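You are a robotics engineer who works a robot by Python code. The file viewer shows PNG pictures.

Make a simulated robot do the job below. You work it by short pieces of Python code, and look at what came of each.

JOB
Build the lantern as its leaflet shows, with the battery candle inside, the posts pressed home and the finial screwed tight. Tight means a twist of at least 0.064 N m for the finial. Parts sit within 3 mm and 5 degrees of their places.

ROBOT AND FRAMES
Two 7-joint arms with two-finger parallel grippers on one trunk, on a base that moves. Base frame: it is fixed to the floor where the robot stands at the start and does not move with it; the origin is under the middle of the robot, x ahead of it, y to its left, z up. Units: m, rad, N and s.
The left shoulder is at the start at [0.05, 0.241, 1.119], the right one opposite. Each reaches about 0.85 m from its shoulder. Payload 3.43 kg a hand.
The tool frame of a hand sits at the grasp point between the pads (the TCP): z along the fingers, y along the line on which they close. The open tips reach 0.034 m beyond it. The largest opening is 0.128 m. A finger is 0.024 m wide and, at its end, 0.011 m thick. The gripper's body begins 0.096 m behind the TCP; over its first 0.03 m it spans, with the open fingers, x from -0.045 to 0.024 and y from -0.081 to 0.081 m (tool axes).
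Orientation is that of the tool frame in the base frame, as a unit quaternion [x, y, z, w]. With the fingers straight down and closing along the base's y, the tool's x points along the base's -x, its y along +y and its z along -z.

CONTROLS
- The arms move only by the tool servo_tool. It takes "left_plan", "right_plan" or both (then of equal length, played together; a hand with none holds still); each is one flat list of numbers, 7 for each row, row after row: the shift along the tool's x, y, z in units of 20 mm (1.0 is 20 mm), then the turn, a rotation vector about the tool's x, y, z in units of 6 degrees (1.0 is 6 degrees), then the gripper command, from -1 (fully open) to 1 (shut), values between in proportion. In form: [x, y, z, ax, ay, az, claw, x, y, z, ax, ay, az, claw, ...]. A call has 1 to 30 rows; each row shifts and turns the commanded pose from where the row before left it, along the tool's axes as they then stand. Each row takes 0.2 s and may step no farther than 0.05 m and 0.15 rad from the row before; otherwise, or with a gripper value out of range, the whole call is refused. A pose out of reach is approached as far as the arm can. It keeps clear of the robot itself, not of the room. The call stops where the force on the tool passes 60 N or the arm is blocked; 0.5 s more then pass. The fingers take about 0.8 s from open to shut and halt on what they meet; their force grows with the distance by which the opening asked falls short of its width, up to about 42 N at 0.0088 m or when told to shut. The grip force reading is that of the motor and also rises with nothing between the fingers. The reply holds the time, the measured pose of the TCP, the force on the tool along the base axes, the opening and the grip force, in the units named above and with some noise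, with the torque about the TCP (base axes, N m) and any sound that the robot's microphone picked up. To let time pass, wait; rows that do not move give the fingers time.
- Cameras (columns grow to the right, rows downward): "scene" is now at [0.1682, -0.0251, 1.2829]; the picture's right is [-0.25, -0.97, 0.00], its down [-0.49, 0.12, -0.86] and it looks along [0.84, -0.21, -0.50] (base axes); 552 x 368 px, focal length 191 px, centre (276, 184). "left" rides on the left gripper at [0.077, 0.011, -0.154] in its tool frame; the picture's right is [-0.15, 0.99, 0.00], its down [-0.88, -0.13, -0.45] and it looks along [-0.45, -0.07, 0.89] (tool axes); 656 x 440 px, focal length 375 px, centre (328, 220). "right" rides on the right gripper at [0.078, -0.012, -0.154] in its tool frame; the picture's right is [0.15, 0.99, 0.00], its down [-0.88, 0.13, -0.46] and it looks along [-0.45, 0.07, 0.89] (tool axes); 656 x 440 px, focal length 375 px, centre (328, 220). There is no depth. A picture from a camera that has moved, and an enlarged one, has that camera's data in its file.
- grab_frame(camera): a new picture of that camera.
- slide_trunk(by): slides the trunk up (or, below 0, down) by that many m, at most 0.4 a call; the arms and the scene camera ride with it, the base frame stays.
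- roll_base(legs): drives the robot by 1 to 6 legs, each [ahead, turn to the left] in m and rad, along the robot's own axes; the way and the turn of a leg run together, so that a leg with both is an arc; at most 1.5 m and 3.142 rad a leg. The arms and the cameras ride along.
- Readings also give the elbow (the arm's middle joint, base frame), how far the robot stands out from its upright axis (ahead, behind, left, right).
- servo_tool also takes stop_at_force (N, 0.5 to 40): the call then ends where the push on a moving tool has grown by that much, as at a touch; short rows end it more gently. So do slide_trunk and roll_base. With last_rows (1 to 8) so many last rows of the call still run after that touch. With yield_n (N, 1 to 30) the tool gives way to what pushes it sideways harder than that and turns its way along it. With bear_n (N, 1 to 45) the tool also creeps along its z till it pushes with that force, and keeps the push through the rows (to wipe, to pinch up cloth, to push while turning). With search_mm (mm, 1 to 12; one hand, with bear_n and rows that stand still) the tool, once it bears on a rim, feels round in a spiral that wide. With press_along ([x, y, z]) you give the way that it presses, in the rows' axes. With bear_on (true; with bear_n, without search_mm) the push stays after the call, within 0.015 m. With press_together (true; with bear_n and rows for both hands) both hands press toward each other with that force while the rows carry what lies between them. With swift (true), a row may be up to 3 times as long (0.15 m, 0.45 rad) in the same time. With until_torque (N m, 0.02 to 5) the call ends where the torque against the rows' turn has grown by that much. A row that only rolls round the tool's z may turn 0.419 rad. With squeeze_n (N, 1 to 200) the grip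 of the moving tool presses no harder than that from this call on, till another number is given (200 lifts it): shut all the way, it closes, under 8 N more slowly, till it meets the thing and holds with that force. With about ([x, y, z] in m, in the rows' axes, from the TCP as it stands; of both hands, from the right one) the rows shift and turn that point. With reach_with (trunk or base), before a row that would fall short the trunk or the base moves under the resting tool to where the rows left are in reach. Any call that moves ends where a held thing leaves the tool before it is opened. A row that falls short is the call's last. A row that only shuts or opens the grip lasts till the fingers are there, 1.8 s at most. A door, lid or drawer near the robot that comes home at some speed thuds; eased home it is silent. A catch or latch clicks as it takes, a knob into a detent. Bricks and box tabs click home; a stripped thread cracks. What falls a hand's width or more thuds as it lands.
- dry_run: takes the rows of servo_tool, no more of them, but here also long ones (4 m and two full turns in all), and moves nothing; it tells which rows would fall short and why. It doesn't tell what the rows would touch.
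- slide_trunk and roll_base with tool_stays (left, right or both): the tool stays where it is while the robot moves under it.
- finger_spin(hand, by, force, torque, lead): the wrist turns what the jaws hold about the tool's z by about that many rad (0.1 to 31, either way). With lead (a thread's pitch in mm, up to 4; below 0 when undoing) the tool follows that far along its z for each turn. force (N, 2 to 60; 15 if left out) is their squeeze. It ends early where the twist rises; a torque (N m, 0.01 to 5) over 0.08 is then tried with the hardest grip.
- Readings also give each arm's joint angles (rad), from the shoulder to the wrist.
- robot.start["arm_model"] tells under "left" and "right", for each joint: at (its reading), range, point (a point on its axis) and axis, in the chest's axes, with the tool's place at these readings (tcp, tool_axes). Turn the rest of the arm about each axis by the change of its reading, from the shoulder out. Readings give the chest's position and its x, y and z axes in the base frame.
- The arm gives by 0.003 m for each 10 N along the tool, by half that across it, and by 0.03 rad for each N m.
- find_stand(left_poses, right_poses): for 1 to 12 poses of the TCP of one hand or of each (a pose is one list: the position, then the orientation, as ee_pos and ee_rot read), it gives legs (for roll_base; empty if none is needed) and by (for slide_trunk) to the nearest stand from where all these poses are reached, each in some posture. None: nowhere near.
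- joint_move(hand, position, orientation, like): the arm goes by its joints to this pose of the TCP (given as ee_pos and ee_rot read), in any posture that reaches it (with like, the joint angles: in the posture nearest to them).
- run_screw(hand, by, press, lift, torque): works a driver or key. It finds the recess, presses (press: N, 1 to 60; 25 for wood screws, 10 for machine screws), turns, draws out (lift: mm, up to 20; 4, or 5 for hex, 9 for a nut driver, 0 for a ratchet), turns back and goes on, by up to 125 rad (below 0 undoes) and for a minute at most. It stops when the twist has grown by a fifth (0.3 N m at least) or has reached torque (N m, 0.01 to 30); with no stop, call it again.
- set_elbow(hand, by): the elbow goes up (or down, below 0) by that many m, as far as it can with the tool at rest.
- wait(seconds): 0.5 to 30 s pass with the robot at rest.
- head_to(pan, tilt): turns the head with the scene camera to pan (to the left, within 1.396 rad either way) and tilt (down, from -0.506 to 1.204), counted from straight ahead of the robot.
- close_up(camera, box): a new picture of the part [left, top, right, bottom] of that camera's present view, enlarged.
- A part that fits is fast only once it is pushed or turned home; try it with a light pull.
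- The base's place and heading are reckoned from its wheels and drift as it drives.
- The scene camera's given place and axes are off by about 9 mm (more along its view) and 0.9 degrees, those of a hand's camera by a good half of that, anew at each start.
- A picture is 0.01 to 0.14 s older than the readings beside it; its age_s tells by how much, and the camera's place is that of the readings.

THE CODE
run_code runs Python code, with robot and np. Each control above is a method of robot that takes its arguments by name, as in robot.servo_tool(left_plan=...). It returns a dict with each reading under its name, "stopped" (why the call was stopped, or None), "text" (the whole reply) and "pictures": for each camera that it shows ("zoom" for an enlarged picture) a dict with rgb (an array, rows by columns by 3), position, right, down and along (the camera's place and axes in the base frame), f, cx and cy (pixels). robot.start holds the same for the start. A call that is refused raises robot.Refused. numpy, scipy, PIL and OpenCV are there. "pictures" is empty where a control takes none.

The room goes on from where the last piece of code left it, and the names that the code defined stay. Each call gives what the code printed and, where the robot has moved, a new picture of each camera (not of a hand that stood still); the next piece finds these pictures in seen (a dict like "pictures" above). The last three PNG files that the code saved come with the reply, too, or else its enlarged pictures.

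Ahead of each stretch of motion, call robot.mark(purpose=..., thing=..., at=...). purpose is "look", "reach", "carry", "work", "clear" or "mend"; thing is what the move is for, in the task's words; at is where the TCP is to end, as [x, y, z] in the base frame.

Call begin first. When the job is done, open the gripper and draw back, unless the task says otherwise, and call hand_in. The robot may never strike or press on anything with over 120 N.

Request:
begin()

```text
The code runs in /workdir/runs/start0.
clock: 0.0
left_ee_pos: [0.2867, 0.0997, 1.1508]
left_ee_rot: [-0.001, 1.0, 0.0, 0.001]
left_wrist_force: [0.0, 1.0, 0.5]
left_moment: [-0.02, 0.0, 0.03]
left_gripper_width: 0.1282
left_grasp_force: 0.0
left_joint angles: [2.014, 0.469, -1.103, 1.909, -0.916, 2.005, -1.456]
left_elbow: [0.3009, 0.3653, 1.2514]
right_ee_pos: [0.2704, -0.1421, 1.2385]
right_ee_rot: [0.0, 1.0, 0.001, 0.0]
right_wrist_force: [-0.4, -0.2, 0.2]
right_moment: [0.03, 0.01, 0.01]
right_gripper_width: 0.128
right_grasp_force: 0.1
right_joint angles: [2.601, 0.609, -1.59, 1.719, 2.543, -1.951, 1.304]
right_elbow: [0.187, -0.3995, 1.3468]
trunk travel left (down, up): [-0.291, 0.11]
robot x, y, heading: [-0.0027, -0.0028, -0.0]
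stands out: [0.367, 0.28, 0.433, 0.462]
chest position: [-0.0008, 0.001, 1.12]
chest axes: [[1.0, 0.0, 0.0], [0.0, 1.0, 0.0], [0.0, 0.0, 1.0]]
head pan, tilt: [-0.25, 0.529]
at 0 s; pictures: scene, right, left
```

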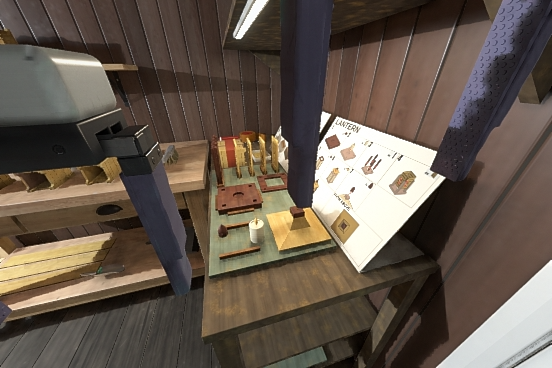

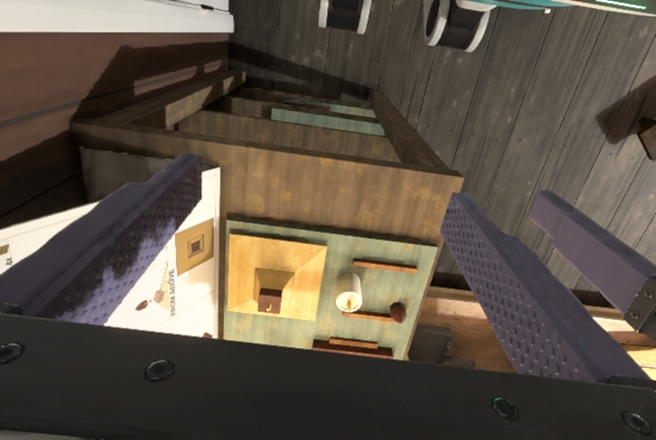

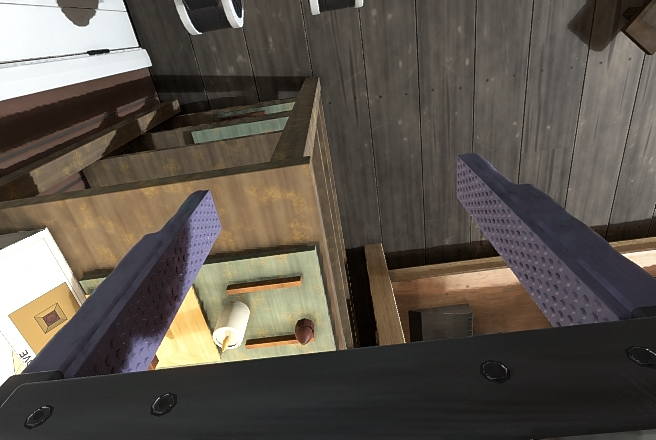

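```python
from PIL import Image
import json
print(robot.start.keys())
print(robot.start['arm_model'])
for k,v in robot.start['pictures'].items():
    print(k,{a:b for a,b in v.items() if a!='rgb'})
def save(p,name,scale=1):
    im=Image.fromarray(p['rgb'])
    if scale!=1: im=im.resize((int(im.width*scale),int(im.height*scale)),Image.LANCZOS)
    im.save(name)
r=robot.close_up(camera='scene',box=[195,115,345,285]); z1=r['pictures']['zoom']; print(r['text']); print(z1['rgb'].shape)
save(z1,'a.png')
r=robot.close_up(camera='scene',box=[300,105,450,275]); z2=r['pictures']['zoom']; save(z2,'b.png')
```

```text
dict_keys(['stopped', 'text', 'clock', 'left_ee_pos', 'left_ee_rot', 'left_wrist_force', 'left_moment', 'left_gripper_width', 'left_grasp_force', 'left_joint angles', 'left_elbow', 'right_ee_pos', 'right_ee_rot', 'right_wrist_force', 'right_moment', 'right_gripper_width', 'right_grasp_force', 'right_joint angles', 'right_elbow', 'trunk travel left (down, up)', 'robot x, y, heading', 'stands out', 'chest position', 'chest axes', 'head pan, tilt', 'pictures', 'arm_model'])
{'left': {'at': [2.01376, 0.47037, -1.10392, 1.90887, -0.91647, 2.00556, -1.45595], 'range': [[-1.15192, 2.96706], [-0.40143, 2.56563], [-2.56563, 2.56563], [0.03491, 2.51327], [-2.86234, 2.86234], [-2.00713, 2.00713], [-3.00197, 3.00197]], 'point': [[0.05, 0.1768, 0.0], [0.05, 0.2412, 0.0], [0.1249, 0.2833, 0.0355], [0.3031, 0.3657, 0.1301], [0.3094, 0.2825, 0.1815], [0.2882, 0.0986, 0.2673], [0.2882, 0.0986, 0.2123]], 'axis': [[0.0, -1.0, 0.0], [-0.4287, 0.0, 0.9035], [-0.8054, -0.4532, -0.3821], [0.5671, -0.4012, -0.7193], [0.1042, 0.9013, -0.4205], [0.9934, -0.1145, 0.0009], [-0.001, -0.0006, 1.0]], 'slides': [False, False, False, False, False, False, False], 'tcp': [0.2884, 0.0988, 0.0313], 'tool_axes':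 [[-1.0, -0.0001, -0.001], [-0.0001, 1.0, 0.0006], [0.001, 0.0006, -1.0]]}, 'right': {'at': [2.60072, 0.6086, -1.58912, 1.71863, 2.54207, -1.9518, 1.30428], 'range': [[-1.15192, 2.96706], [-0.40143, 2.56563], [-2.56563, 2.56563], [0.03491, 2.51327], [-2.86234, 2.86234], [-2.00713, 2.00713], [-3.00197, 3.00197]], 'point': [[0.05, -0.1767, 0.0], [0.05, -0.2411, 0.0], [0.0893, -0.2943, 0.0654], [0.1871, -0.402, 0.2277], [0.2199, -0.3249, 0.2787], [0.2697, -0.1422, 0.3545], [0.2697, -0.1422, 0.2995]], 'axis': [[0.0, -1.0, 0.0], [0.8573, 0.0, -0.5148], [0.4224, -0.5717, 0.7034], [-0.8518, 0.0151, 0.5237], [0.2444, 0.8956, 0.3718], [0.9647, -0.2633, 0.0001], [0.0001, 0.0, -1.0]], 'slides': [False, False, False, False, False, False, False], 'tcp': [0.2698, -0.1422, 0.1185], 'tool_axes': [[-1.0, 0.0, -0.0001], [0.0, 1.0, 0.0], [0.0001, 0.0, -1.0]]}}
scene {'position': array([ 0.1682, -0.0251,  1.2829]), 'right': array([-0.2476, -0.9689,  0.    ]), 'down': array([-0.4891,  0.125 , -0.8632]), 'along': array([ 0.8364, -0.2137, -0.5048]), 'f': 191.0, 'cx': 276.0, 'cy': 184.0, 'age_s': 0.02}
right {'position': array([ 0.1926, -0.1554,  1.3911]), 'right': array([-1.453e-01,  9.894e-01,  7.000e-04]), 'down': array([0.8803, 0.129 , 0.4565]), 'along': array([ 0.4516,  0.0669, -0.8897]), 'f': 375.2, 'cx': 328.0, 'cy': 220.0, 'age_s': 0.027}
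left {'position': array([0.2118, 0.1101, 1.3049]), 'right': array([ 1.447e-01,  9.894e-01, -1.000e-04]), 'down': array([ 0.8804, -0.1287,  0.4565]), 'along': array([ 0.4517, -0.066 , -0.8897]), 'f': 375.2, 'cx': 328.0, 'cy': 220.0, 'age_s': 0.038}
2.16 times; it has an f, cx and cy of its own
(368, 552, 3)
at 0 s; pictures: a.png, b.png
```

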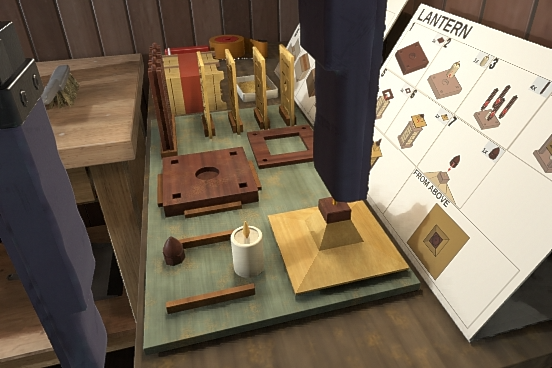

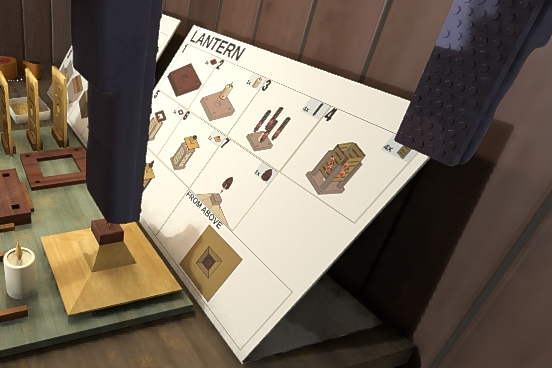

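```python
def zoom(cam,box,name=None,scale=1):
    r=robot.close_up(camera=cam,box=[float(b) for b in box]); z=r['pictures']['zoom']
    if name: save(z,name,scale)
    return z
def mosaic(cam,box,name=None,k=6):
    # stitched zoom
    W,H=(552,368) if cam=='scene' else (656,440)
    w,h=W/k,H/k
    l,t,r_,b=box
    nx=int(np.ceil((r_-l)/w-1e-6)); ny=int(np.ceil((b-t)/h-1e-6))
    l=max(0,min(l,W-nx*w)); t=max(0,min(t,H-ny*h))
    rows=[];first=None
    for j in range(ny):
        row=[]
        for i in range(nx):
            z=zoom(cam,[l+i*w,t+j*h,l+(i+1)*w,t+(j+1)*h])
            if first is None: first=dict(z)
            row.append(z['rgb'])
        rows.append(np.hstack(row))
    first['rgb']=np.vstack(rows)
    if name: save(first,name)
    return first
m1=mosaic('scene',[290,105,450,225],'a.png')
m2=mosaic('scene',[200,120,380,280],'b.png')
print({a:b for a,b in m2.items() if a!='rgb'},m2['rgb'].shape)
```

```text
{'position': array([ 0.1682, -0.0251,  1.2829]), 'right': array([-0.2476, -0.9689,  0.    ]), 'down': array([-0.4891,  0.125 , -0.8632]), 'along': array([ 0.8364, -0.2137, -0.5048]), 'f': 1146.1, 'cx': 456.0, 'cy': 384.1, 'age_s': 0.02} (1104, 1104, 3)
at 0 s; pictures: a.png, b.png
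```

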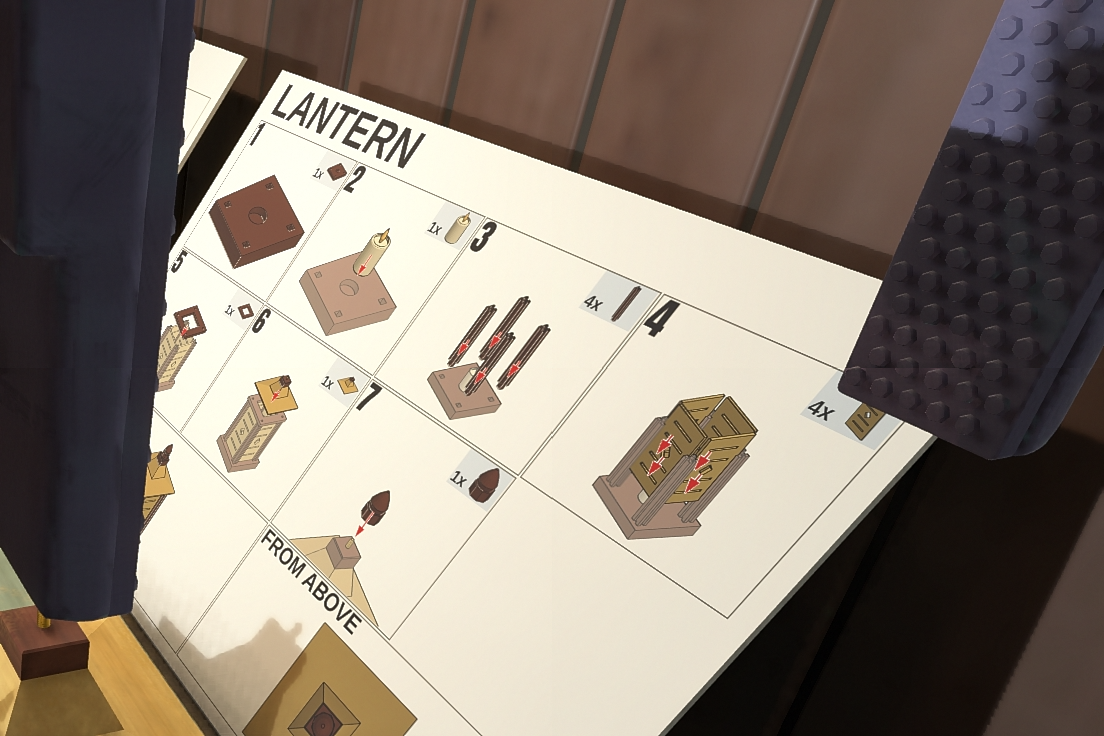

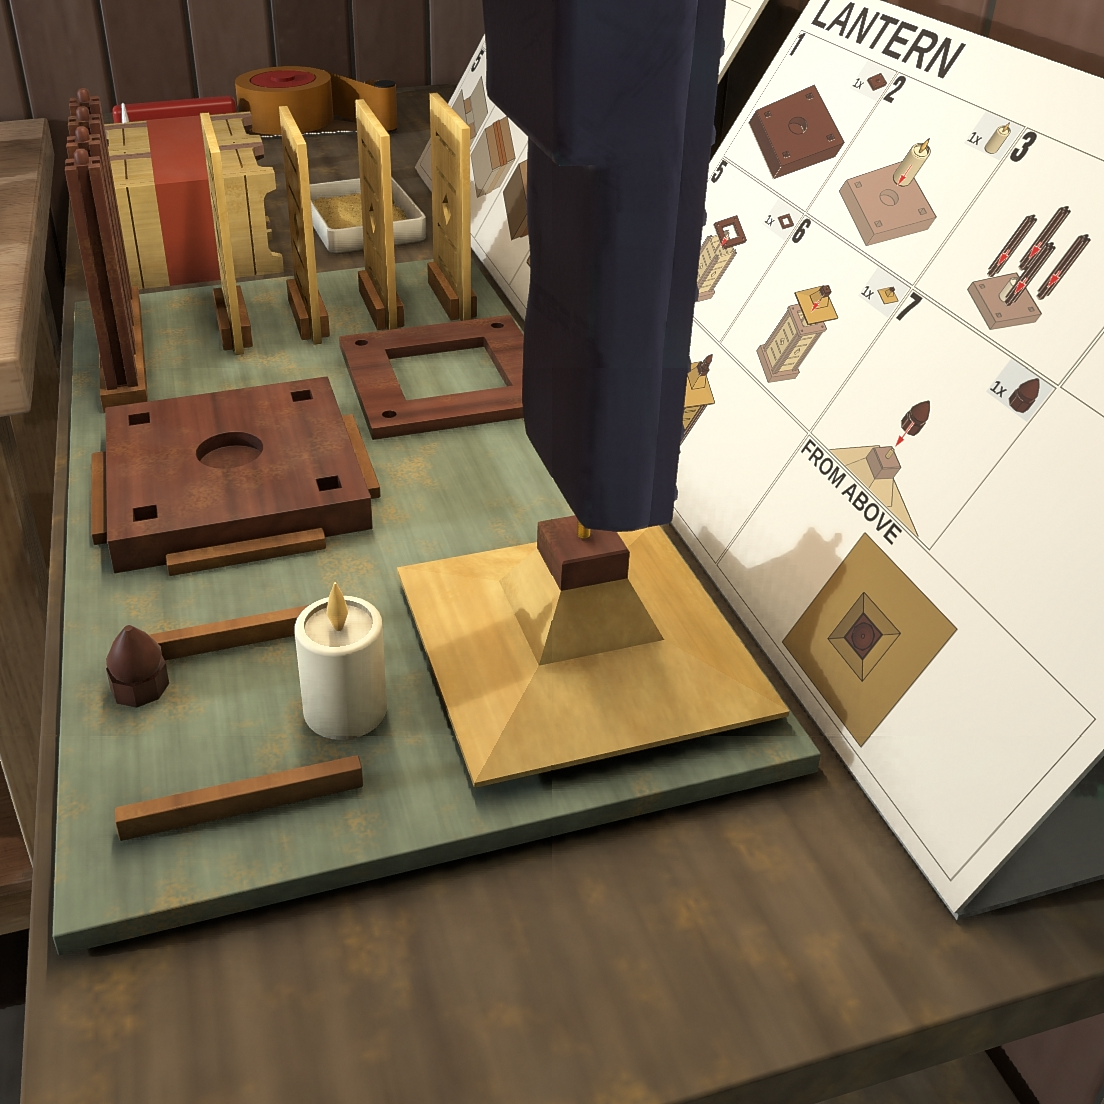

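```python
S0=m2
R0=mosaic('right',[215,205,433,352],'a.png')
L0=mosaic('left',[130,225,348,371],'b.png')
f0=robot.grab_frame(camera='scene')['pictures']['scene']; 
mm=mosaic('scene',[0,0,552,368],'c.png',k=2)
```

```text
at 0 s; pictures: a.png, b.png, c.png
```

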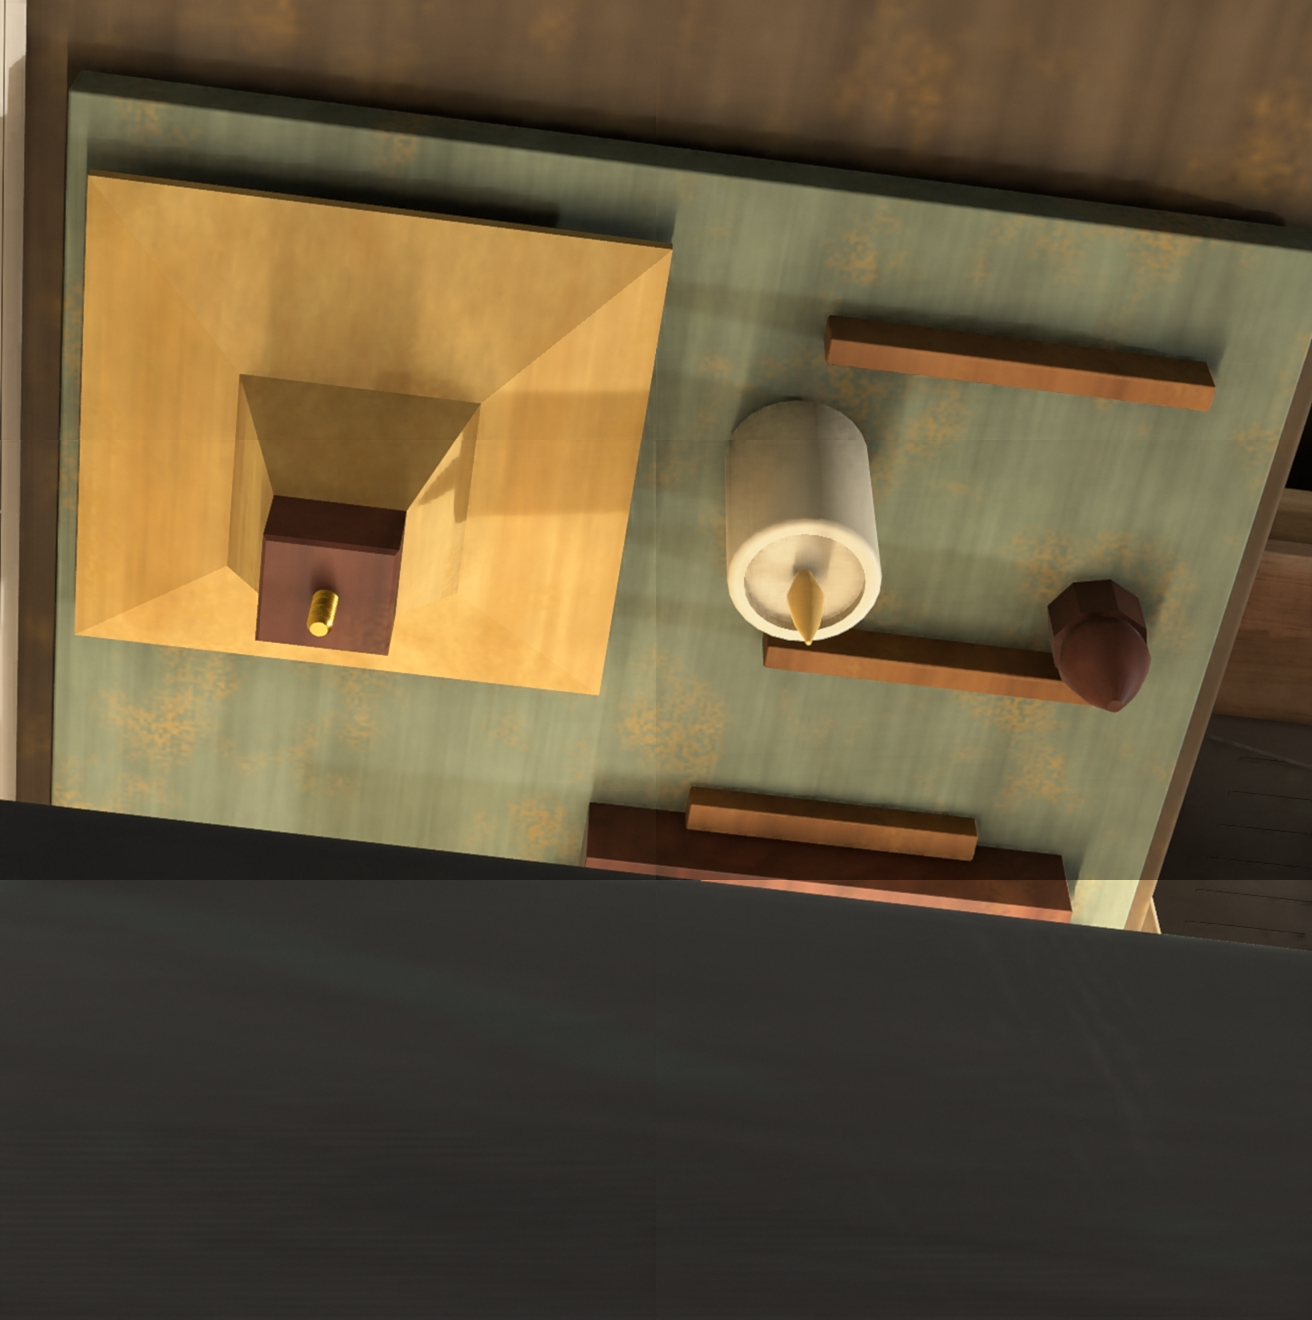

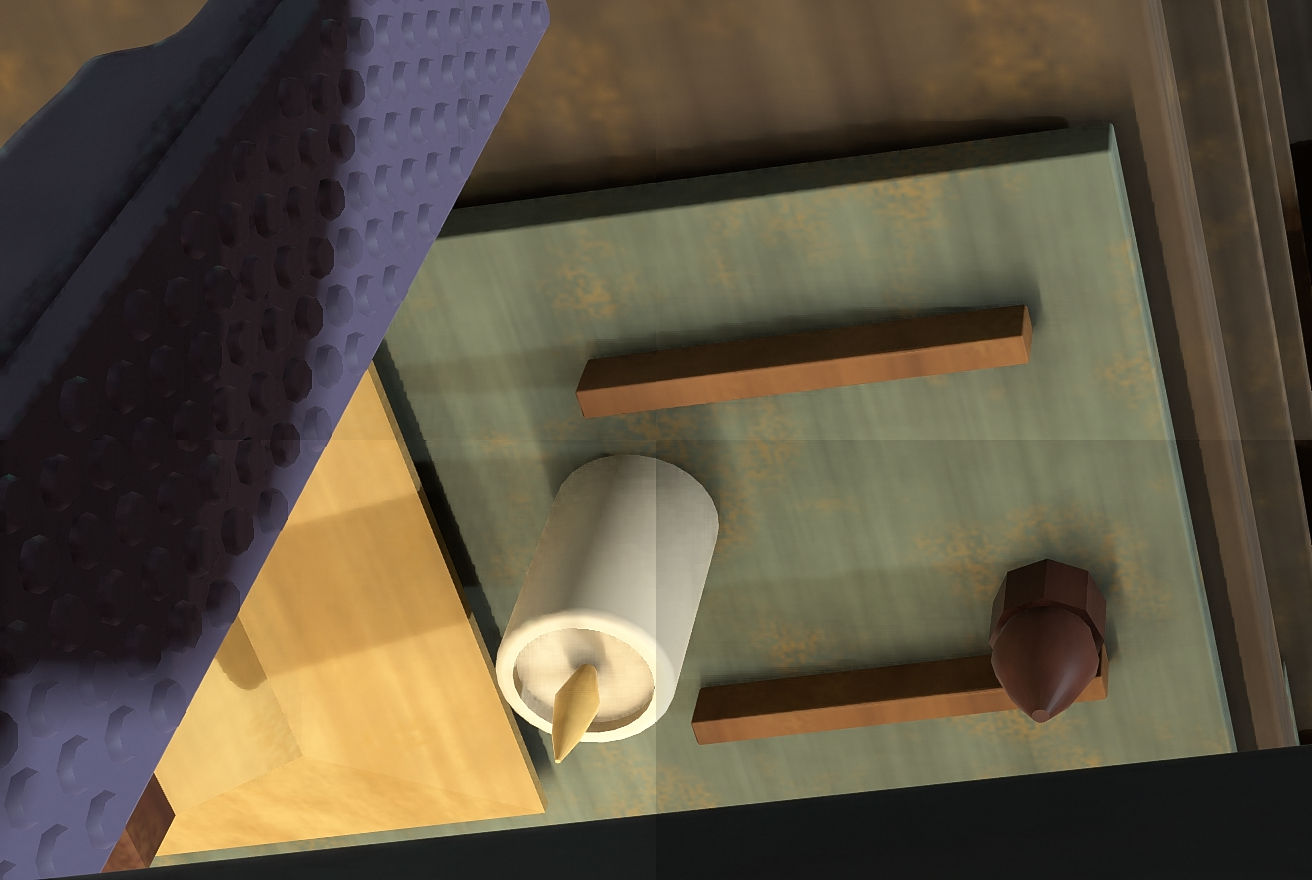

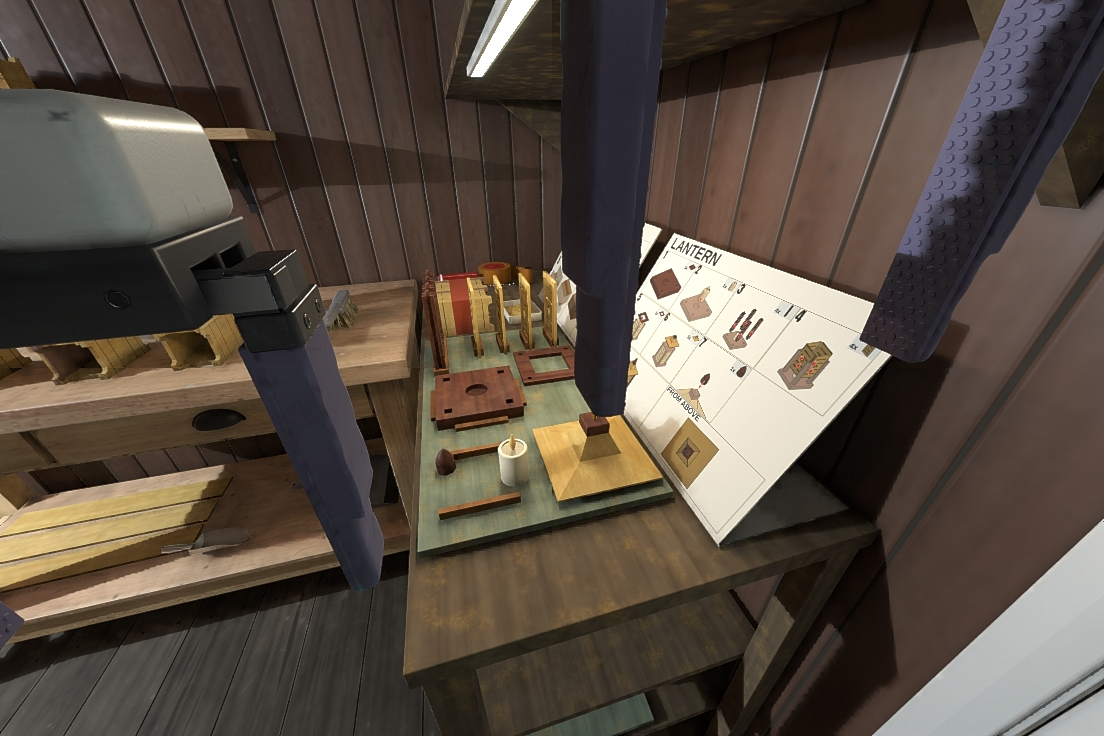

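```python
from scipy.spatial.transform import Rotation as Rot
np.set_printoptions(precision=4,suppress=True,linewidth=160)
def ray(p,u,v):
    d=p['along']+p['right']*(u-p['cx'])/p['f']+p['down']*(v-p['cy'])/p['f']
    return np.array(p['position']),d/np.linalg.norm(d)
def tri(*obs):
    A=np.zeros((3,3));b=np.zeros(3);rs=[]
    for p,u,v in obs:
        o,d=ray(p,u,v);M=np.eye(3)-np.outer(d,d);A+=M;b+=M@o;rs.append((o,M))
    x=np.linalg.solve(A,b)
    return x,np.array([np.linalg.norm(M@(x-o)) for o,M in rs])
def onz(p,u,v,z):
    o,d=ray(p,u,v);return o+d*(z-o[2])/d[2]
def proj(p,X):
    d=np.array(X)-p['position'];z=d@p['along']
    return np.stack([p['cx']+p['f']*(d@p['right'])/z,p['cy']+p['f']*(d@p['down'])/z],-1)
print('flame',tri((S0,336,583),(R0,808,643),(L0,557,762)))
print('finial',tri((S0,129,627),(R0,1114,705),(L0,1041,715)))
print('roofNL',tri((S0,475,781),(R0,672,250)))
print('roofNR',tri((S0,789,713),(R0,88,176)))
print('roofFL',tri((S0,397,568),(R0,598,695),(L0,545,812)))
print('matNL',tri((S0,54,938),(L0,1113,152)))
print('matNR',tri((S0,820,755),(R0,70,92)))
print('bar',tri((S0,117,822),(R0,1214,386),(L0,1025,335)))
print('bar',tri((S0,361,769),(R0,827,339),(L0,577,392)))
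print('baseNL top',tri((S0,108,541),(R0,1071,912)))
print('baseNR top',tri((S0,371,499),(R0,587,857)))
print('block',tri((S0,561,562),(R0,402,553)),tri((S0,629,551),(R0,263,536)))
```

```text
flame (array([ 0.5505, -0.0706,  0.9638]), array([0.0025, 0.0033, 0.0018]))
finial (array([0.5924, 0.0217, 0.9237]), array([0.003 , 0.0046, 0.0019]))
roofNL (array([ 0.4873, -0.1139,  0.8978]), array([0.0013, 0.0013]))
roofNR (array([ 0.4903, -0.2621,  0.8946]), array([0.0001, 0.0001]))
roofFL (array([ 0.6327, -0.1131,  0.8982]), array([0.0028, 0.004 , 0.0025]))
matNL (array([0.4683, 0.056 , 0.8813]), array([0.0008, 0.0008]))
matNR (array([ 0.4725, -0.2694,  0.8847]), array([0.0001, 0.0001]))
bar (array([0.5039, 0.0315, 0.8992]), array([0.0027, 0.0042, 0.0014]))
bar (array([ 0.5048, -0.0701,  0.8994]), array([0.0019, 0.0032, 0.0018]))
baseNL top (array([0.7044, 0.0391, 0.8915]), array([0.0041, 0.0041]))
baseNR top (array([ 0.7029, -0.1091,  0.8932]), array([0.0027, 0.0027]))
block (array([ 0.5499, -0.1711,  0.9531]), array([0.0006, 0.0006])) (array([ 0.5519, -0.2051,  0.9508]), array([0.0002, 0.0002]))
at 0 s; pictures: none, as the robot has not moved
```

```python
for n,(u,v,z) in dict(matNL=(54,938,.885),matFL=(74,300,.885),matFR=(470,258,.885),baseNL=(108,541,.905),baseNR=(371,499,.905),baseFL=(106,409,.905),baseFR=(329,377,.905),post=(120,388,.895),pan1=(238,352,.885),pan2=(317,342,.885),pan3=(393,330,.885),frameNL=(372,430,.895),frameFL=(340,336,.895),tableNL=(20,1100,.875)).items():
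    print(n,onz(S0,u,v,z))
for n,(u,v,z) in dict(tNL=(404,674,.87),tNR=(880,530,.87),tFL=(420,281,.87)).items():
    print(n,onz(mm,u,v,z))
Lf=robot.start['pictures']['left']; Rf=robot.start['pictures']['right']
print(onz(Lf,318,77,0),onz(Lf,311,163,.87),onz(Rf,462,178,.87),onz(Rf,380,88,0),onz(Rf,232,30,0))
print(onz(Lf,365,245,0.0),onz(Lf,383,243,0.0),onz(Lf,640,30,0))
for z in [0,0.8,0.85,0.9,0.95]: print(z,onz(mm,408,358,z),onz(mm,0,410,z),onz(mm,418,281,z))
a=mosaic('left',[0,0,656,440],'a.png',k=2)
b=mosaic('right',[0,0,656,440],'b.png',k=2)
```

```text
matNL [0.4646 0.0554 0.885 ]
matFL [1.0288 0.0651 0.885 ]
matFR [ 1.0296 -0.2574  0.885 ]
baseNL [0.6806 0.0341 0.905 ]
baseNR [ 0.6831 -0.1077  0.905 ]
baseFL [0.8188 0.0362 0.905 ]
baseFR [ 0.8241 -0.1061  0.905 ]
post [0.8614 0.029  0.895 ]
pan1 [ 0.911  -0.0523  0.885 ]
pan2 [ 0.912  -0.1099  0.885 ]
pan3 [ 0.9168 -0.1677  0.885 ]
frameNL [ 0.7687 -0.1241  0.895 ]
frameFL [ 0.8983 -0.1252  0.895 ]
tableNL [0.4124 0.0659 0.875 ]
tNL [0.3548 0.0653 0.87  ]
tNR [ 0.3656 -0.4957  0.87  ]
tFL [1.5526 0.099  0.87  ]
[0.3496 0.057  0.    ] [0.353  0.0687 0.87  ] [0.3595 0.0694 0.87  ] [0.3539 0.0547 0.    ] [ 0.246  -0.4676  0.    ]
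[1.0085 0.145  0.    ] [1.0096 0.2178 0.    ] [0.3587 1.0669 0.    ]
0 [2.6758 0.3694 0.    ] [2.6078 2.5422 0.    ] [4.4749 0.3816 0.    ]
0.8 [1.1121 0.1234 0.8   ] [1.0865 0.9413 0.8   ] [1.7893 0.128  0.8   ]
0.85 [1.0144 0.108  0.85  ] [0.9914 0.8412 0.85  ] [1.6214 0.1121 0.85  ]
0.9 [0.9166 0.0926 0.9   ] [0.8963 0.7412 0.9   ] [1.4536 0.0963 0.9   ]
0.95 [0.8189 0.0773 0.95  ] [0.8012 0.6411 0.95  ] [1.2857 0.0804 0.95  ]
at 0 s; pictures: a.png, b.png
```

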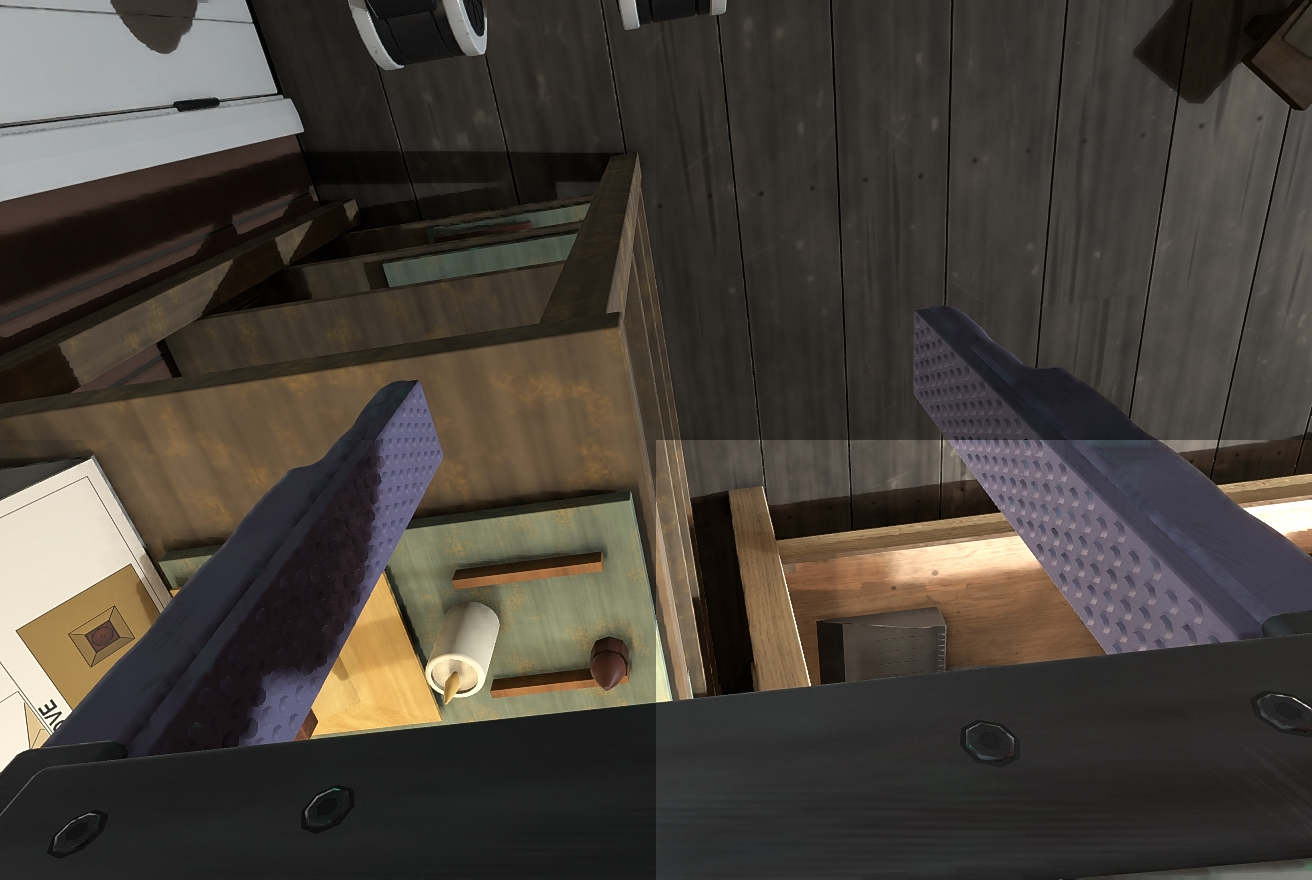

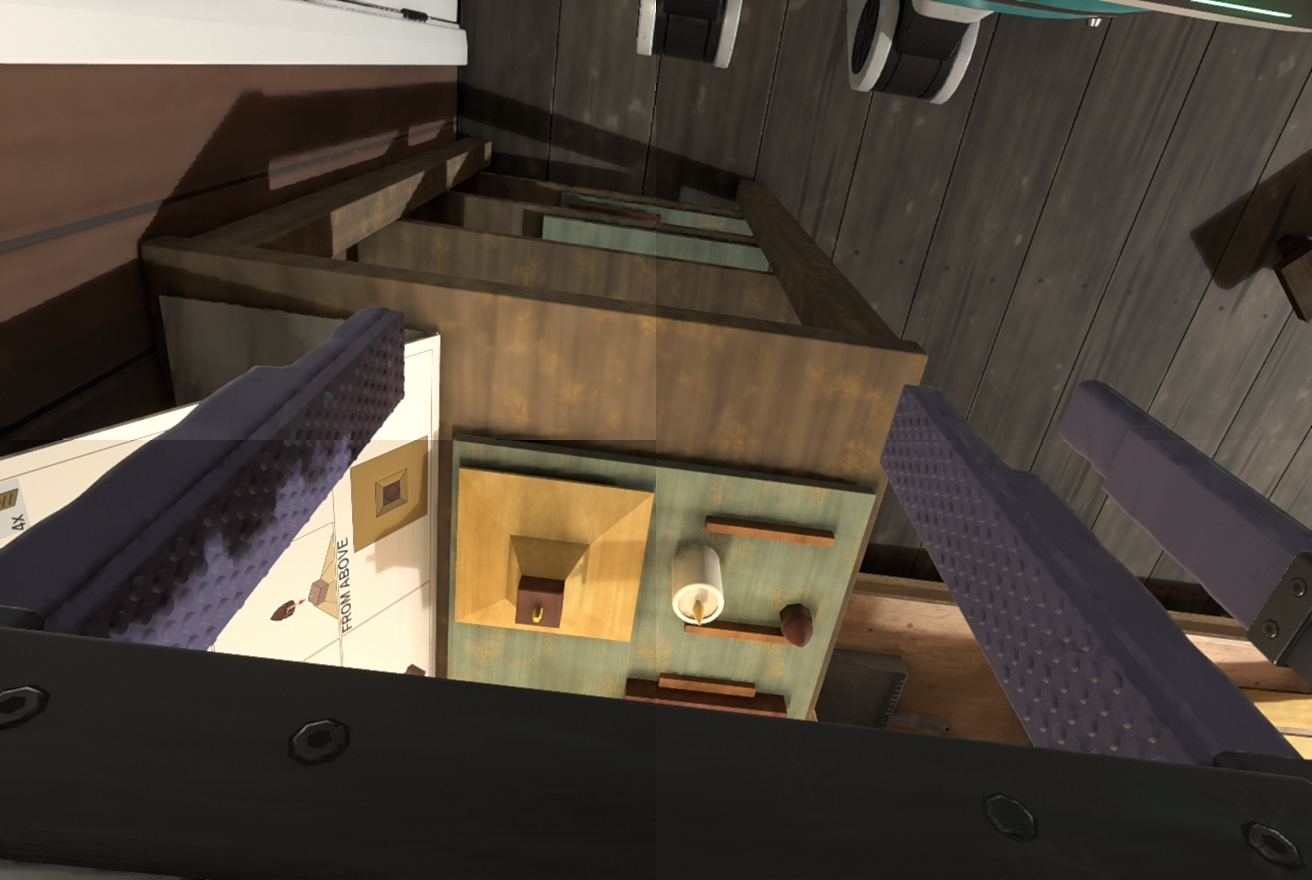

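```python
robot.mark(purpose='look',thing='the way round to the front of the bench',at=[0.27,-0.142,1.238])
r=robot.head_to(pan=-0.3,tilt=-0.1); print(r['text'])
H1=mosaic('scene',[0,0,552,368],'a.png',k=2)
r=robot.head_to(pan=1.25,tilt=0.7)
H2=mosaic('scene',[0,0,552,368],'b.png',k=2)
```

```text
clock: 1.4
left_ee_pos: [0.2867, 0.0996, 1.1508]
left_ee_rot: [-0.001, 1.0, 0.0, 0.001]
left_wrist_force: [-0.2, -0.4, -0.5]
left_moment: [0.0, 0.0, 0.0]
left_gripper_width: 0.1282
left_grasp_force: 0.1
left_joint angles: [2.014, 0.471, -1.103, 1.909, -0.916, 2.005, -1.456]
left_elbow: [0.3009, 0.3653, 1.2514]
right_ee_pos: [0.2704, -0.1421, 1.2385]
right_ee_rot: [0.0, 1.0, 0.001, 0.0]
right_wrist_force: [-0.3, -0.3, 0.0]
right_moment: [-0.02, 0.02, -0.01]
right_gripper_width: 0.128
right_grasp_force: 0.0
right_joint angles: [2.601, 0.609, -1.59, 1.719, 2.541, -1.951, 1.304]
right_elbow: [0.187, -0.3995, 1.3468]
trunk travel left (down, up): [-0.291, 0.11]
robot x, y, heading: [-0.0027, -0.0028, -0.0]
stands out: [0.367, 0.28, 0.433, 0.462]
chest position: [-0.0008, 0.001, 1.12]
chest axes: [[1.0, 0.0, 0.0], [0.0, 1.0, 0.0], [0.0, 0.0, 1.0]]
head pan, tilt: [-0.3, -0.099]
at 3 s; pictures: scene, a.png, b.png
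```

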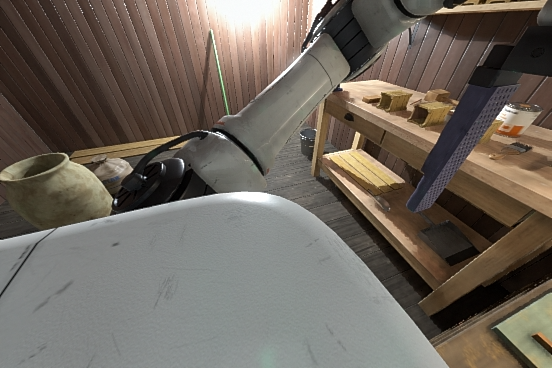

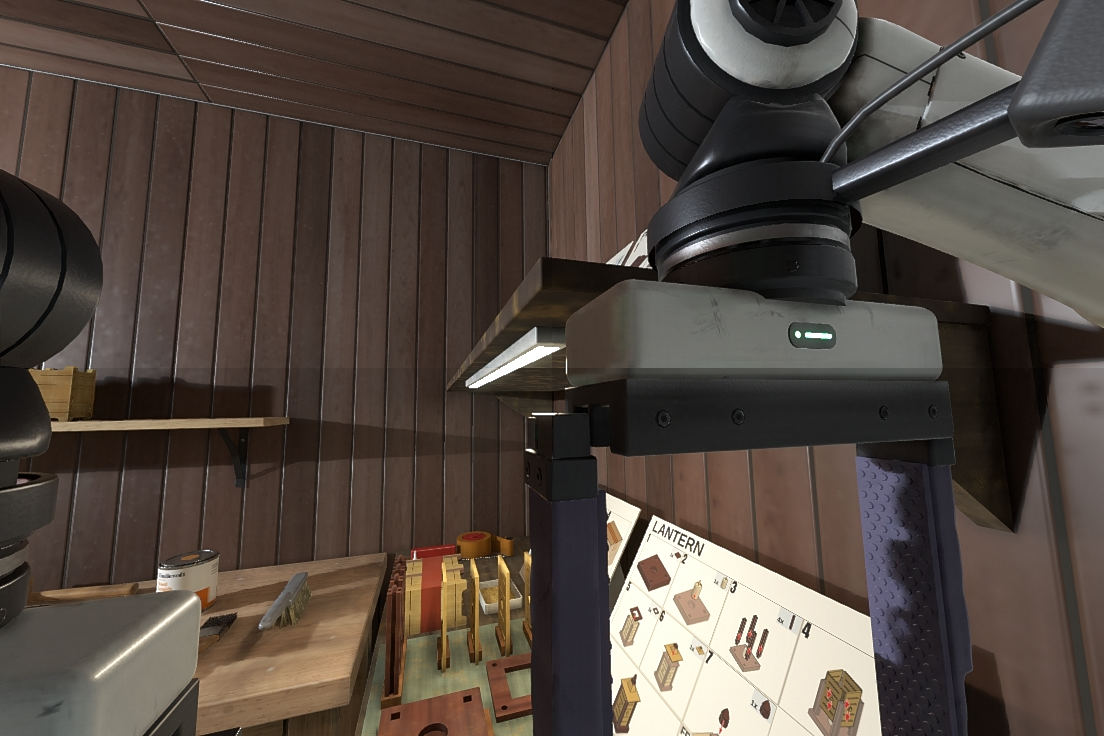

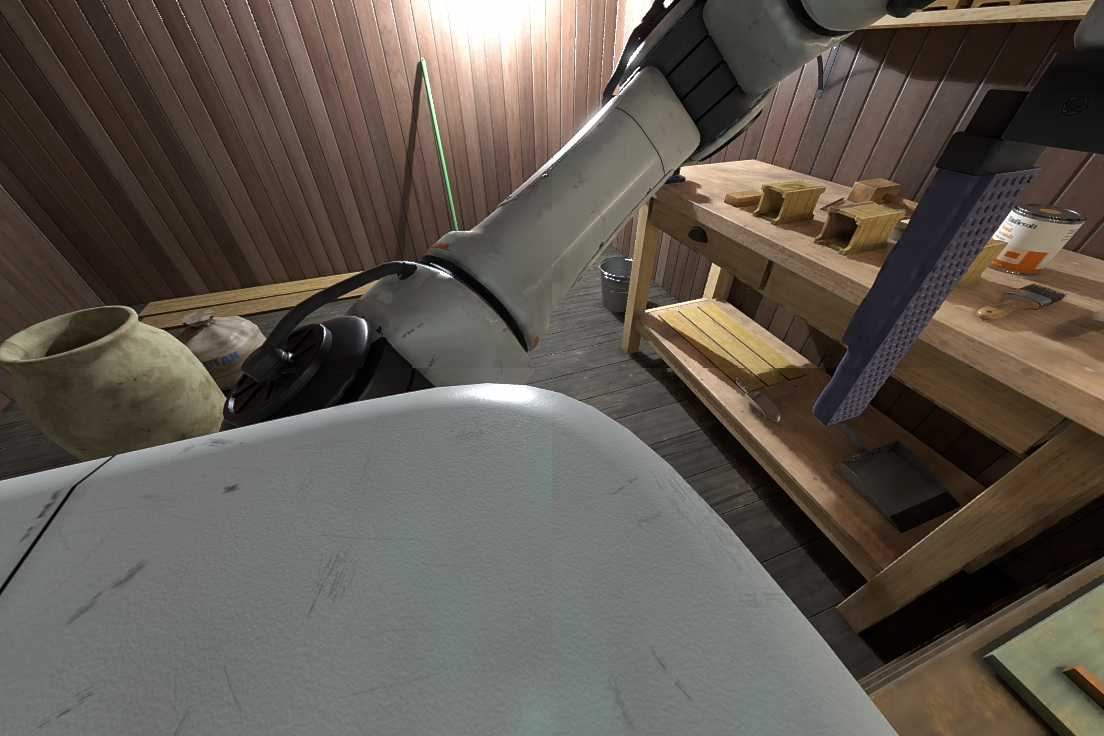

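```python
La,Rb=a,b
print(tri((La,1297,110),(Rb,1304,318)),tri((La,1245,63),(Rb,1275,268)))
def onax(p,u,v,ax,val):
    o,d=ray(p,u,v);return o+d*(val-o[ax])/d[ax]
print('cam',H1['position'],H2['position'])
print('wall floor',onz(Rb,457,110,0),onz(La,310,170,0))
for y in [-0.48,-0.5,-0.52]:
    print('back corner',onax(H1,990,308,1,y),onax(H1,1010,530,1,y),'room corner',onax(H1,549,165,1,y))
for x in [0.36,0.40,0.45,0.5]:
    print('near front',onax(H1,543,257,0,x),onax(H1,541,289,0,x))
for x in [1.3,1.45,1.55]:
    print('far front',onax(H1,447,389,0,x),onax(mm,446,97,0,x))
print(tri((H1,447,389),(mm,446,97)),tri((H1,468,387),(mm,470,77)))
print('vase',[onz(H2,100,380,z) for z in (0.2,0.5,0.8)])
print('bench legs',onz(H2,838,607,0),onz(H2,622,347,0),onz(H2,857,633,0))
print('bench corner',tri((H1,350,680),(mm,408,358)))
print('sack',onz(H2,215,350,0.2))
```

```text
(array([0.4092, 0.9505, 0.208 ]), array([0.0081, 0.0081])) (array([0.3453, 0.9005, 0.1626]), array([0.008, 0.008]))
cam [ 0.1653 -0.0296  1.3483] [0.0998 0.0899 1.2661]
wall floor [ 0.324  -0.4771  0.    ] [ 0.2962 -0.4791  0.    ]
back corner [ 0.3589 -0.48    1.4315] [ 0.3623 -0.48    1.2484] room corner [ 1.6608 -0.48    2.3902]
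back corner [ 0.3675 -0.5     1.4352] [ 0.3711 -0.5     1.2439] room corner [ 1.7272 -0.5     2.4365]
back corner [ 0.3761 -0.52    1.4389] [ 0.3798 -0.52    1.2395] room corner [ 1.7936 -0.52    2.4827]
near front [ 0.36   -0.0848  1.4297] [ 0.36   -0.0838  1.4116]
near front [ 0.4    -0.0962  1.4465] [ 0.4    -0.0949  1.4246]
near front [ 0.45   -0.1104  1.4674] [ 0.45   -0.1088  1.4409]
near front [ 0.5    -0.1246  1.4883] [ 0.5    -0.1227  1.4572]
far front [ 1.3    -0.0668  1.3975] [ 1.3    -0.0554  1.3801]
far front [ 1.45   -0.0717  1.4041] [ 1.45   -0.0594  1.393 ]
far front [ 1.55   -0.075   1.4084] [ 1.55   -0.0621  1.4016]
(array([ 1.6633, -0.0719,  1.4123]), array([0.0069, 0.0069])) (array([ 1.0718, -0.1018,  1.3926]), array([0.0045, 0.0045]))
vase [array([-1.3186,  1.8123,  0.2   ]), array([-0.9195,  1.3276,  0.5   ]), array([-0.5203,  0.8429,  0.8   ])]
bench legs [ 1.0297  0.2117 -0.    ] [0.9954 1.5665 0.    ] [1.0245 0.1446 0.    ]
bench corner (array([0.8697, 0.0831, 0.9242]), array([0.0021, 0.0021]))
sack [-0.9298  1.9005  0.2   ]
at 3 s; pictures: none, as the robot has not moved
```

```python
print('wheels',onz(La,385,68,0.05),onz(La,480,52,0.05),onz(La,630,27,0.05),onz(La,720,14,0.05))
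print(onz(Rb,645,52,0.05),onz(Rb,722,66,0.05),onz(Rb,862,88,0.05),onz(Rb,940,102,0.05))
print(tri((La,385,68),(Rb,645,52)),tri((La,630,27),(Rb,862,88)))
z=zoom('left',[536,0,656,80],'a.png'); z=zoom('right',[556,90,656,170],'b.png')
AM=robot.start['arm_model']
def fk(hand,q):
    m=AM[hand]; R=np.eye(3); t=np.zeros(3); pts=[]
    for i in range(7):
        p=np.array(m['point'][i]); a_=np.array(m['axis'][i]); a_=a_/np.linalg.norm(a_)
        pts.append(R@p+t)
        Ri=Rot.from_rotvec(a_*(q[i]-m['at'][i])).as_matrix()
        t=R@(p-Ri@p)+t; R=R@Ri
    return R@np.array(m['tcp'])+t, R@np.array(m['tool_axes']).T, np.array(pts)
print(fk('left',robot.start['left_joint angles']))
r=robot.dry_run(right_plan=[0,0,6,0,0,0,-1]); print(r)
```

```text
wheels [ 0.1702 -0.2942  0.05  ] [ 0.17  -0.148  0.05 ] [0.1702 0.0777 0.05  ] [0.1727 0.21   0.05  ]
[ 0.1909 -0.1724  0.05  ] [ 0.1927 -0.0478  0.05  ] [0.1911 0.1824 0.05  ] [0.1927 0.314  0.05  ]
(array([ 0.1874, -0.167 ,  0.4461]), array([0.0041, 0.0041])) (array([0.1872, 0.087 , 0.4308]), array([0.0044, 0.0044]))
(array([0.288 , 0.0983, 0.0315]), array([[-1.    ,  0.0018,  0.0012],
       [ 0.0018,  1.    ,  0.    ],
       [-0.0012,  0.    , -1.    ]]), array([[0.05  , 0.1768, 0.    ],
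       [0.05  , 0.2412, 0.    ],
       [0.1249, 0.2832, 0.0355],
       [0.3032, 0.3653, 0.1302],
       [0.3093, 0.2821, 0.1817],
       [0.2878, 0.0983, 0.2675],
       [0.2878, 0.0982, 0.2125]]))
{'stopped': None, 'text': 'every row is in reach', 'every row is in reach': '', 'pictures': {}}
at 3 s; pictures: scene, a.png, b.png
```

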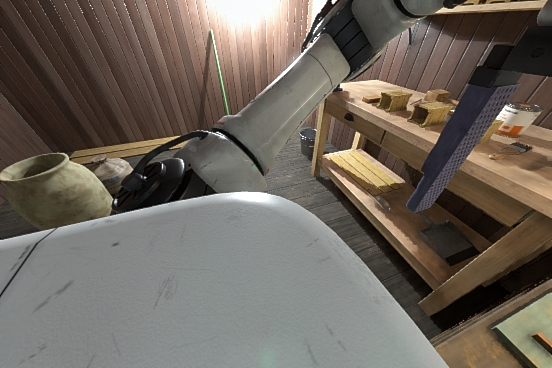

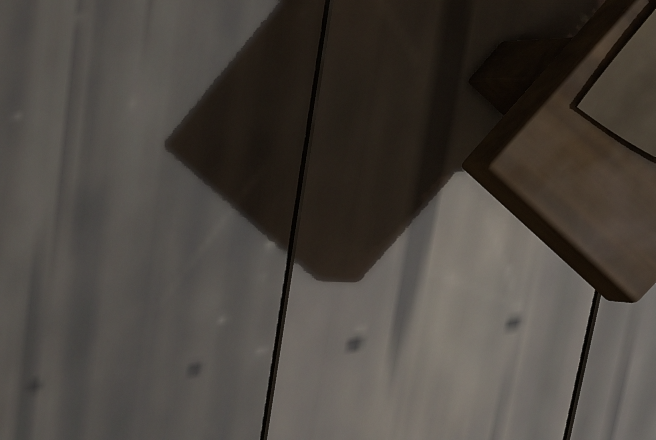

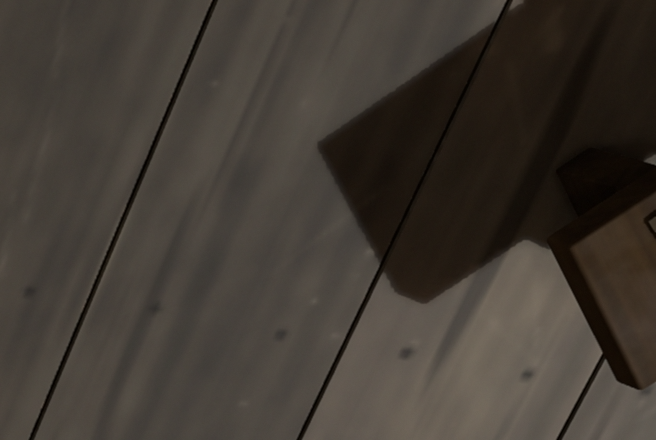

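```python
robot.mark(purpose='reach',thing='lantern parts on the bench',at=[0.52,0.11,1.28])
robot.head_to(pan=0,tilt=0.62)
r=robot.slide_trunk(by=-0.14); print(r['stopped'],r['stands out'],r['chest position'],r['right_elbow'])
th=1.5
r=robot.roll_base(legs=[[0,th],[0.31,0],[0.2*th,-th],[0.28,0]]); print(r['text'])
```

```text
None [0.367, 0.28, 0.432, 0.461] [0.0003, -0.0007, 0.9789] [0.1864, -0.4017, 1.2105]
clock: 18.7
left_ee_pos: [0.7936, 0.5975, 1.0106]
left_ee_rot: [-0.005, 1.0, 0.0, 0.0]
left_wrist_force: [-0.5, 0.3, 0.6]
left_moment: [0.04, -0.06, 0.01]
left_gripper_width: 0.1282
left_grasp_force: 0.0
left_joint angles: [2.011, 0.469, -1.101, 1.908, -0.918, 2.009, -1.456]
left_elbow: [0.8063, 0.8646, 1.1073]
right_ee_pos: [0.7763, 0.3577, 1.0992]
right_ee_rot: [-0.006, 1.0, -0.001, 0.0]
right_wrist_force: [0.1, 0.0, 0.1]
right_moment: [-0.01, 0.0, 0.01]
right_gripper_width: 0.128
right_grasp_force: 0.0
right_joint angles: [2.597, 0.607, -1.585, 1.719, 2.541, -1.951, 1.307]
right_elbow: [0.697, 0.0966, 1.2091]
trunk travel left (down, up): [-0.151, 0.25]
robot x, y, heading: [0.504, 0.4987, 0.009]
stands out: [0.368, 0.28, 0.432, 0.461]
chest position: [0.5059, 0.496, 0.9794]
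chest axes: [[0.9999, 0.0113, 0.0003], [-0.0113, 0.9999, 0.0], [-0.0003, 0.0, 1.0]]
head pan, tilt: [0.002, 0.618]
cut short: leg 3
at 19 s; pictures: scene, right, left
```

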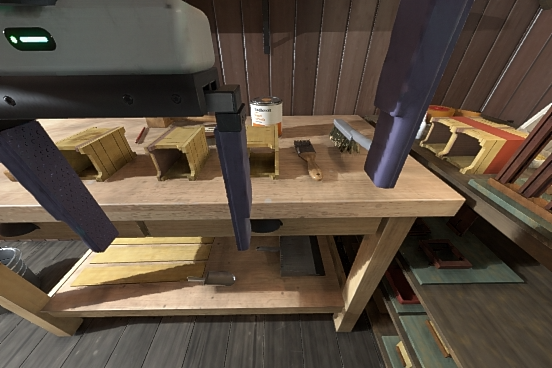

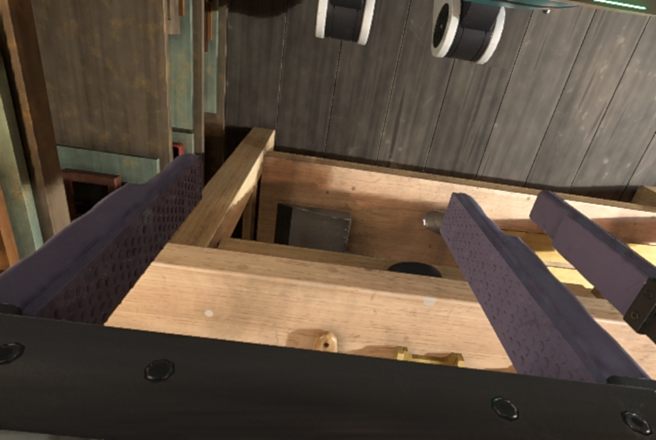

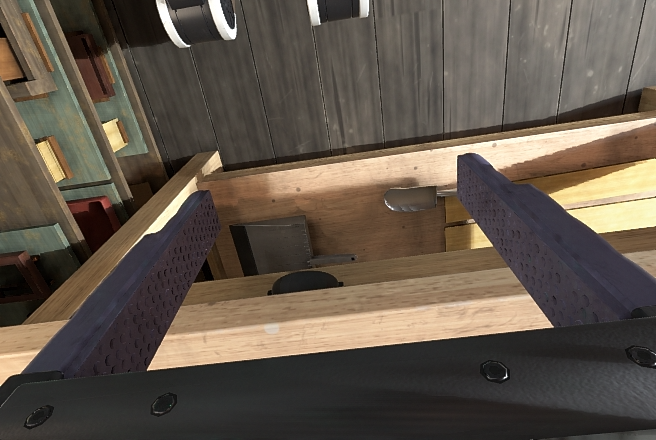

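```python
print(tri((seen['scene'],466,199),(seen['right'],152,262),(mm,408,358)))
print(r['stopped'])
for u,v in [(0,208),(318,180),(265,180),(175,180),(345,150)]: print(onz(seen['scene'],u,v,0.87))
```

```text
(array([0.9906, 0.1261, 0.8642]), array([0.0241, 0.0406, 0.0219]))
None
[0.9544 1.0613 0.87  ]
[1.0635 0.4002 0.87  ]
[1.0619 0.5304 0.87  ]
[1.0591 0.7515 0.87  ]
[1.2345 0.2861 0.87  ]
at 19 s; pictures: none, as the robot has not moved
```

```python
r=robot.slide_trunk(by=0.2)
r=robot.roll_base(legs=[[0.135*1.58,-1.58]]); print(r['text'])
r=robot.head_to(pan=0.05,tilt=0.75)
```

```text
clock: 26.0
left_ee_pos: [0.7358, 0.0742, 1.2104]
left_ee_rot: [0.712, 0.702, -0.001, 0.0]
left_wrist_force: [0.3, 0.2, 0.0]
left_moment: [-0.04, 0.02, 0.01]
left_gripper_width: 0.1282
left_grasp_force: 0.0
left_joint angles: [2.009, 0.468, -1.098, 1.909, -0.918, 2.009, -1.452]
left_elbow: [1.0026, 0.0524, 1.3112]
right_ee_pos: [0.4967, 0.0944, 1.2978]
right_ee_rot: [0.712, 0.702, 0.0, 0.0]
right_wrist_force: [-0.8, -0.5, -0.2]
right_moment: [0.0, 0.0, 0.0]
right_gripper_width: 0.128
right_grasp_force: 0.1
right_joint angles: [2.595, 0.609, -1.583, 1.721, 2.541, -1.953, 1.309]
right_elbow: [0.2333, 0.1791, 1.4069]
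trunk travel left (down, up): [-0.35, 0.051]
robot x, y, heading: [0.642, 0.3623, -1.581]
stands out: [0.368, 0.28, 0.432, 0.461]
chest position: [0.6417, 0.362, 1.179]
chest axes: [[-0.0143, -0.9999, 0.0003], [0.9999, -0.0143, -0.0001], [0.0001, 0.0003, 1.0]]
head pan, tilt: [0.002, 0.62]
cut short: leg 1
at 27 s; pictures: scene, right, left
```

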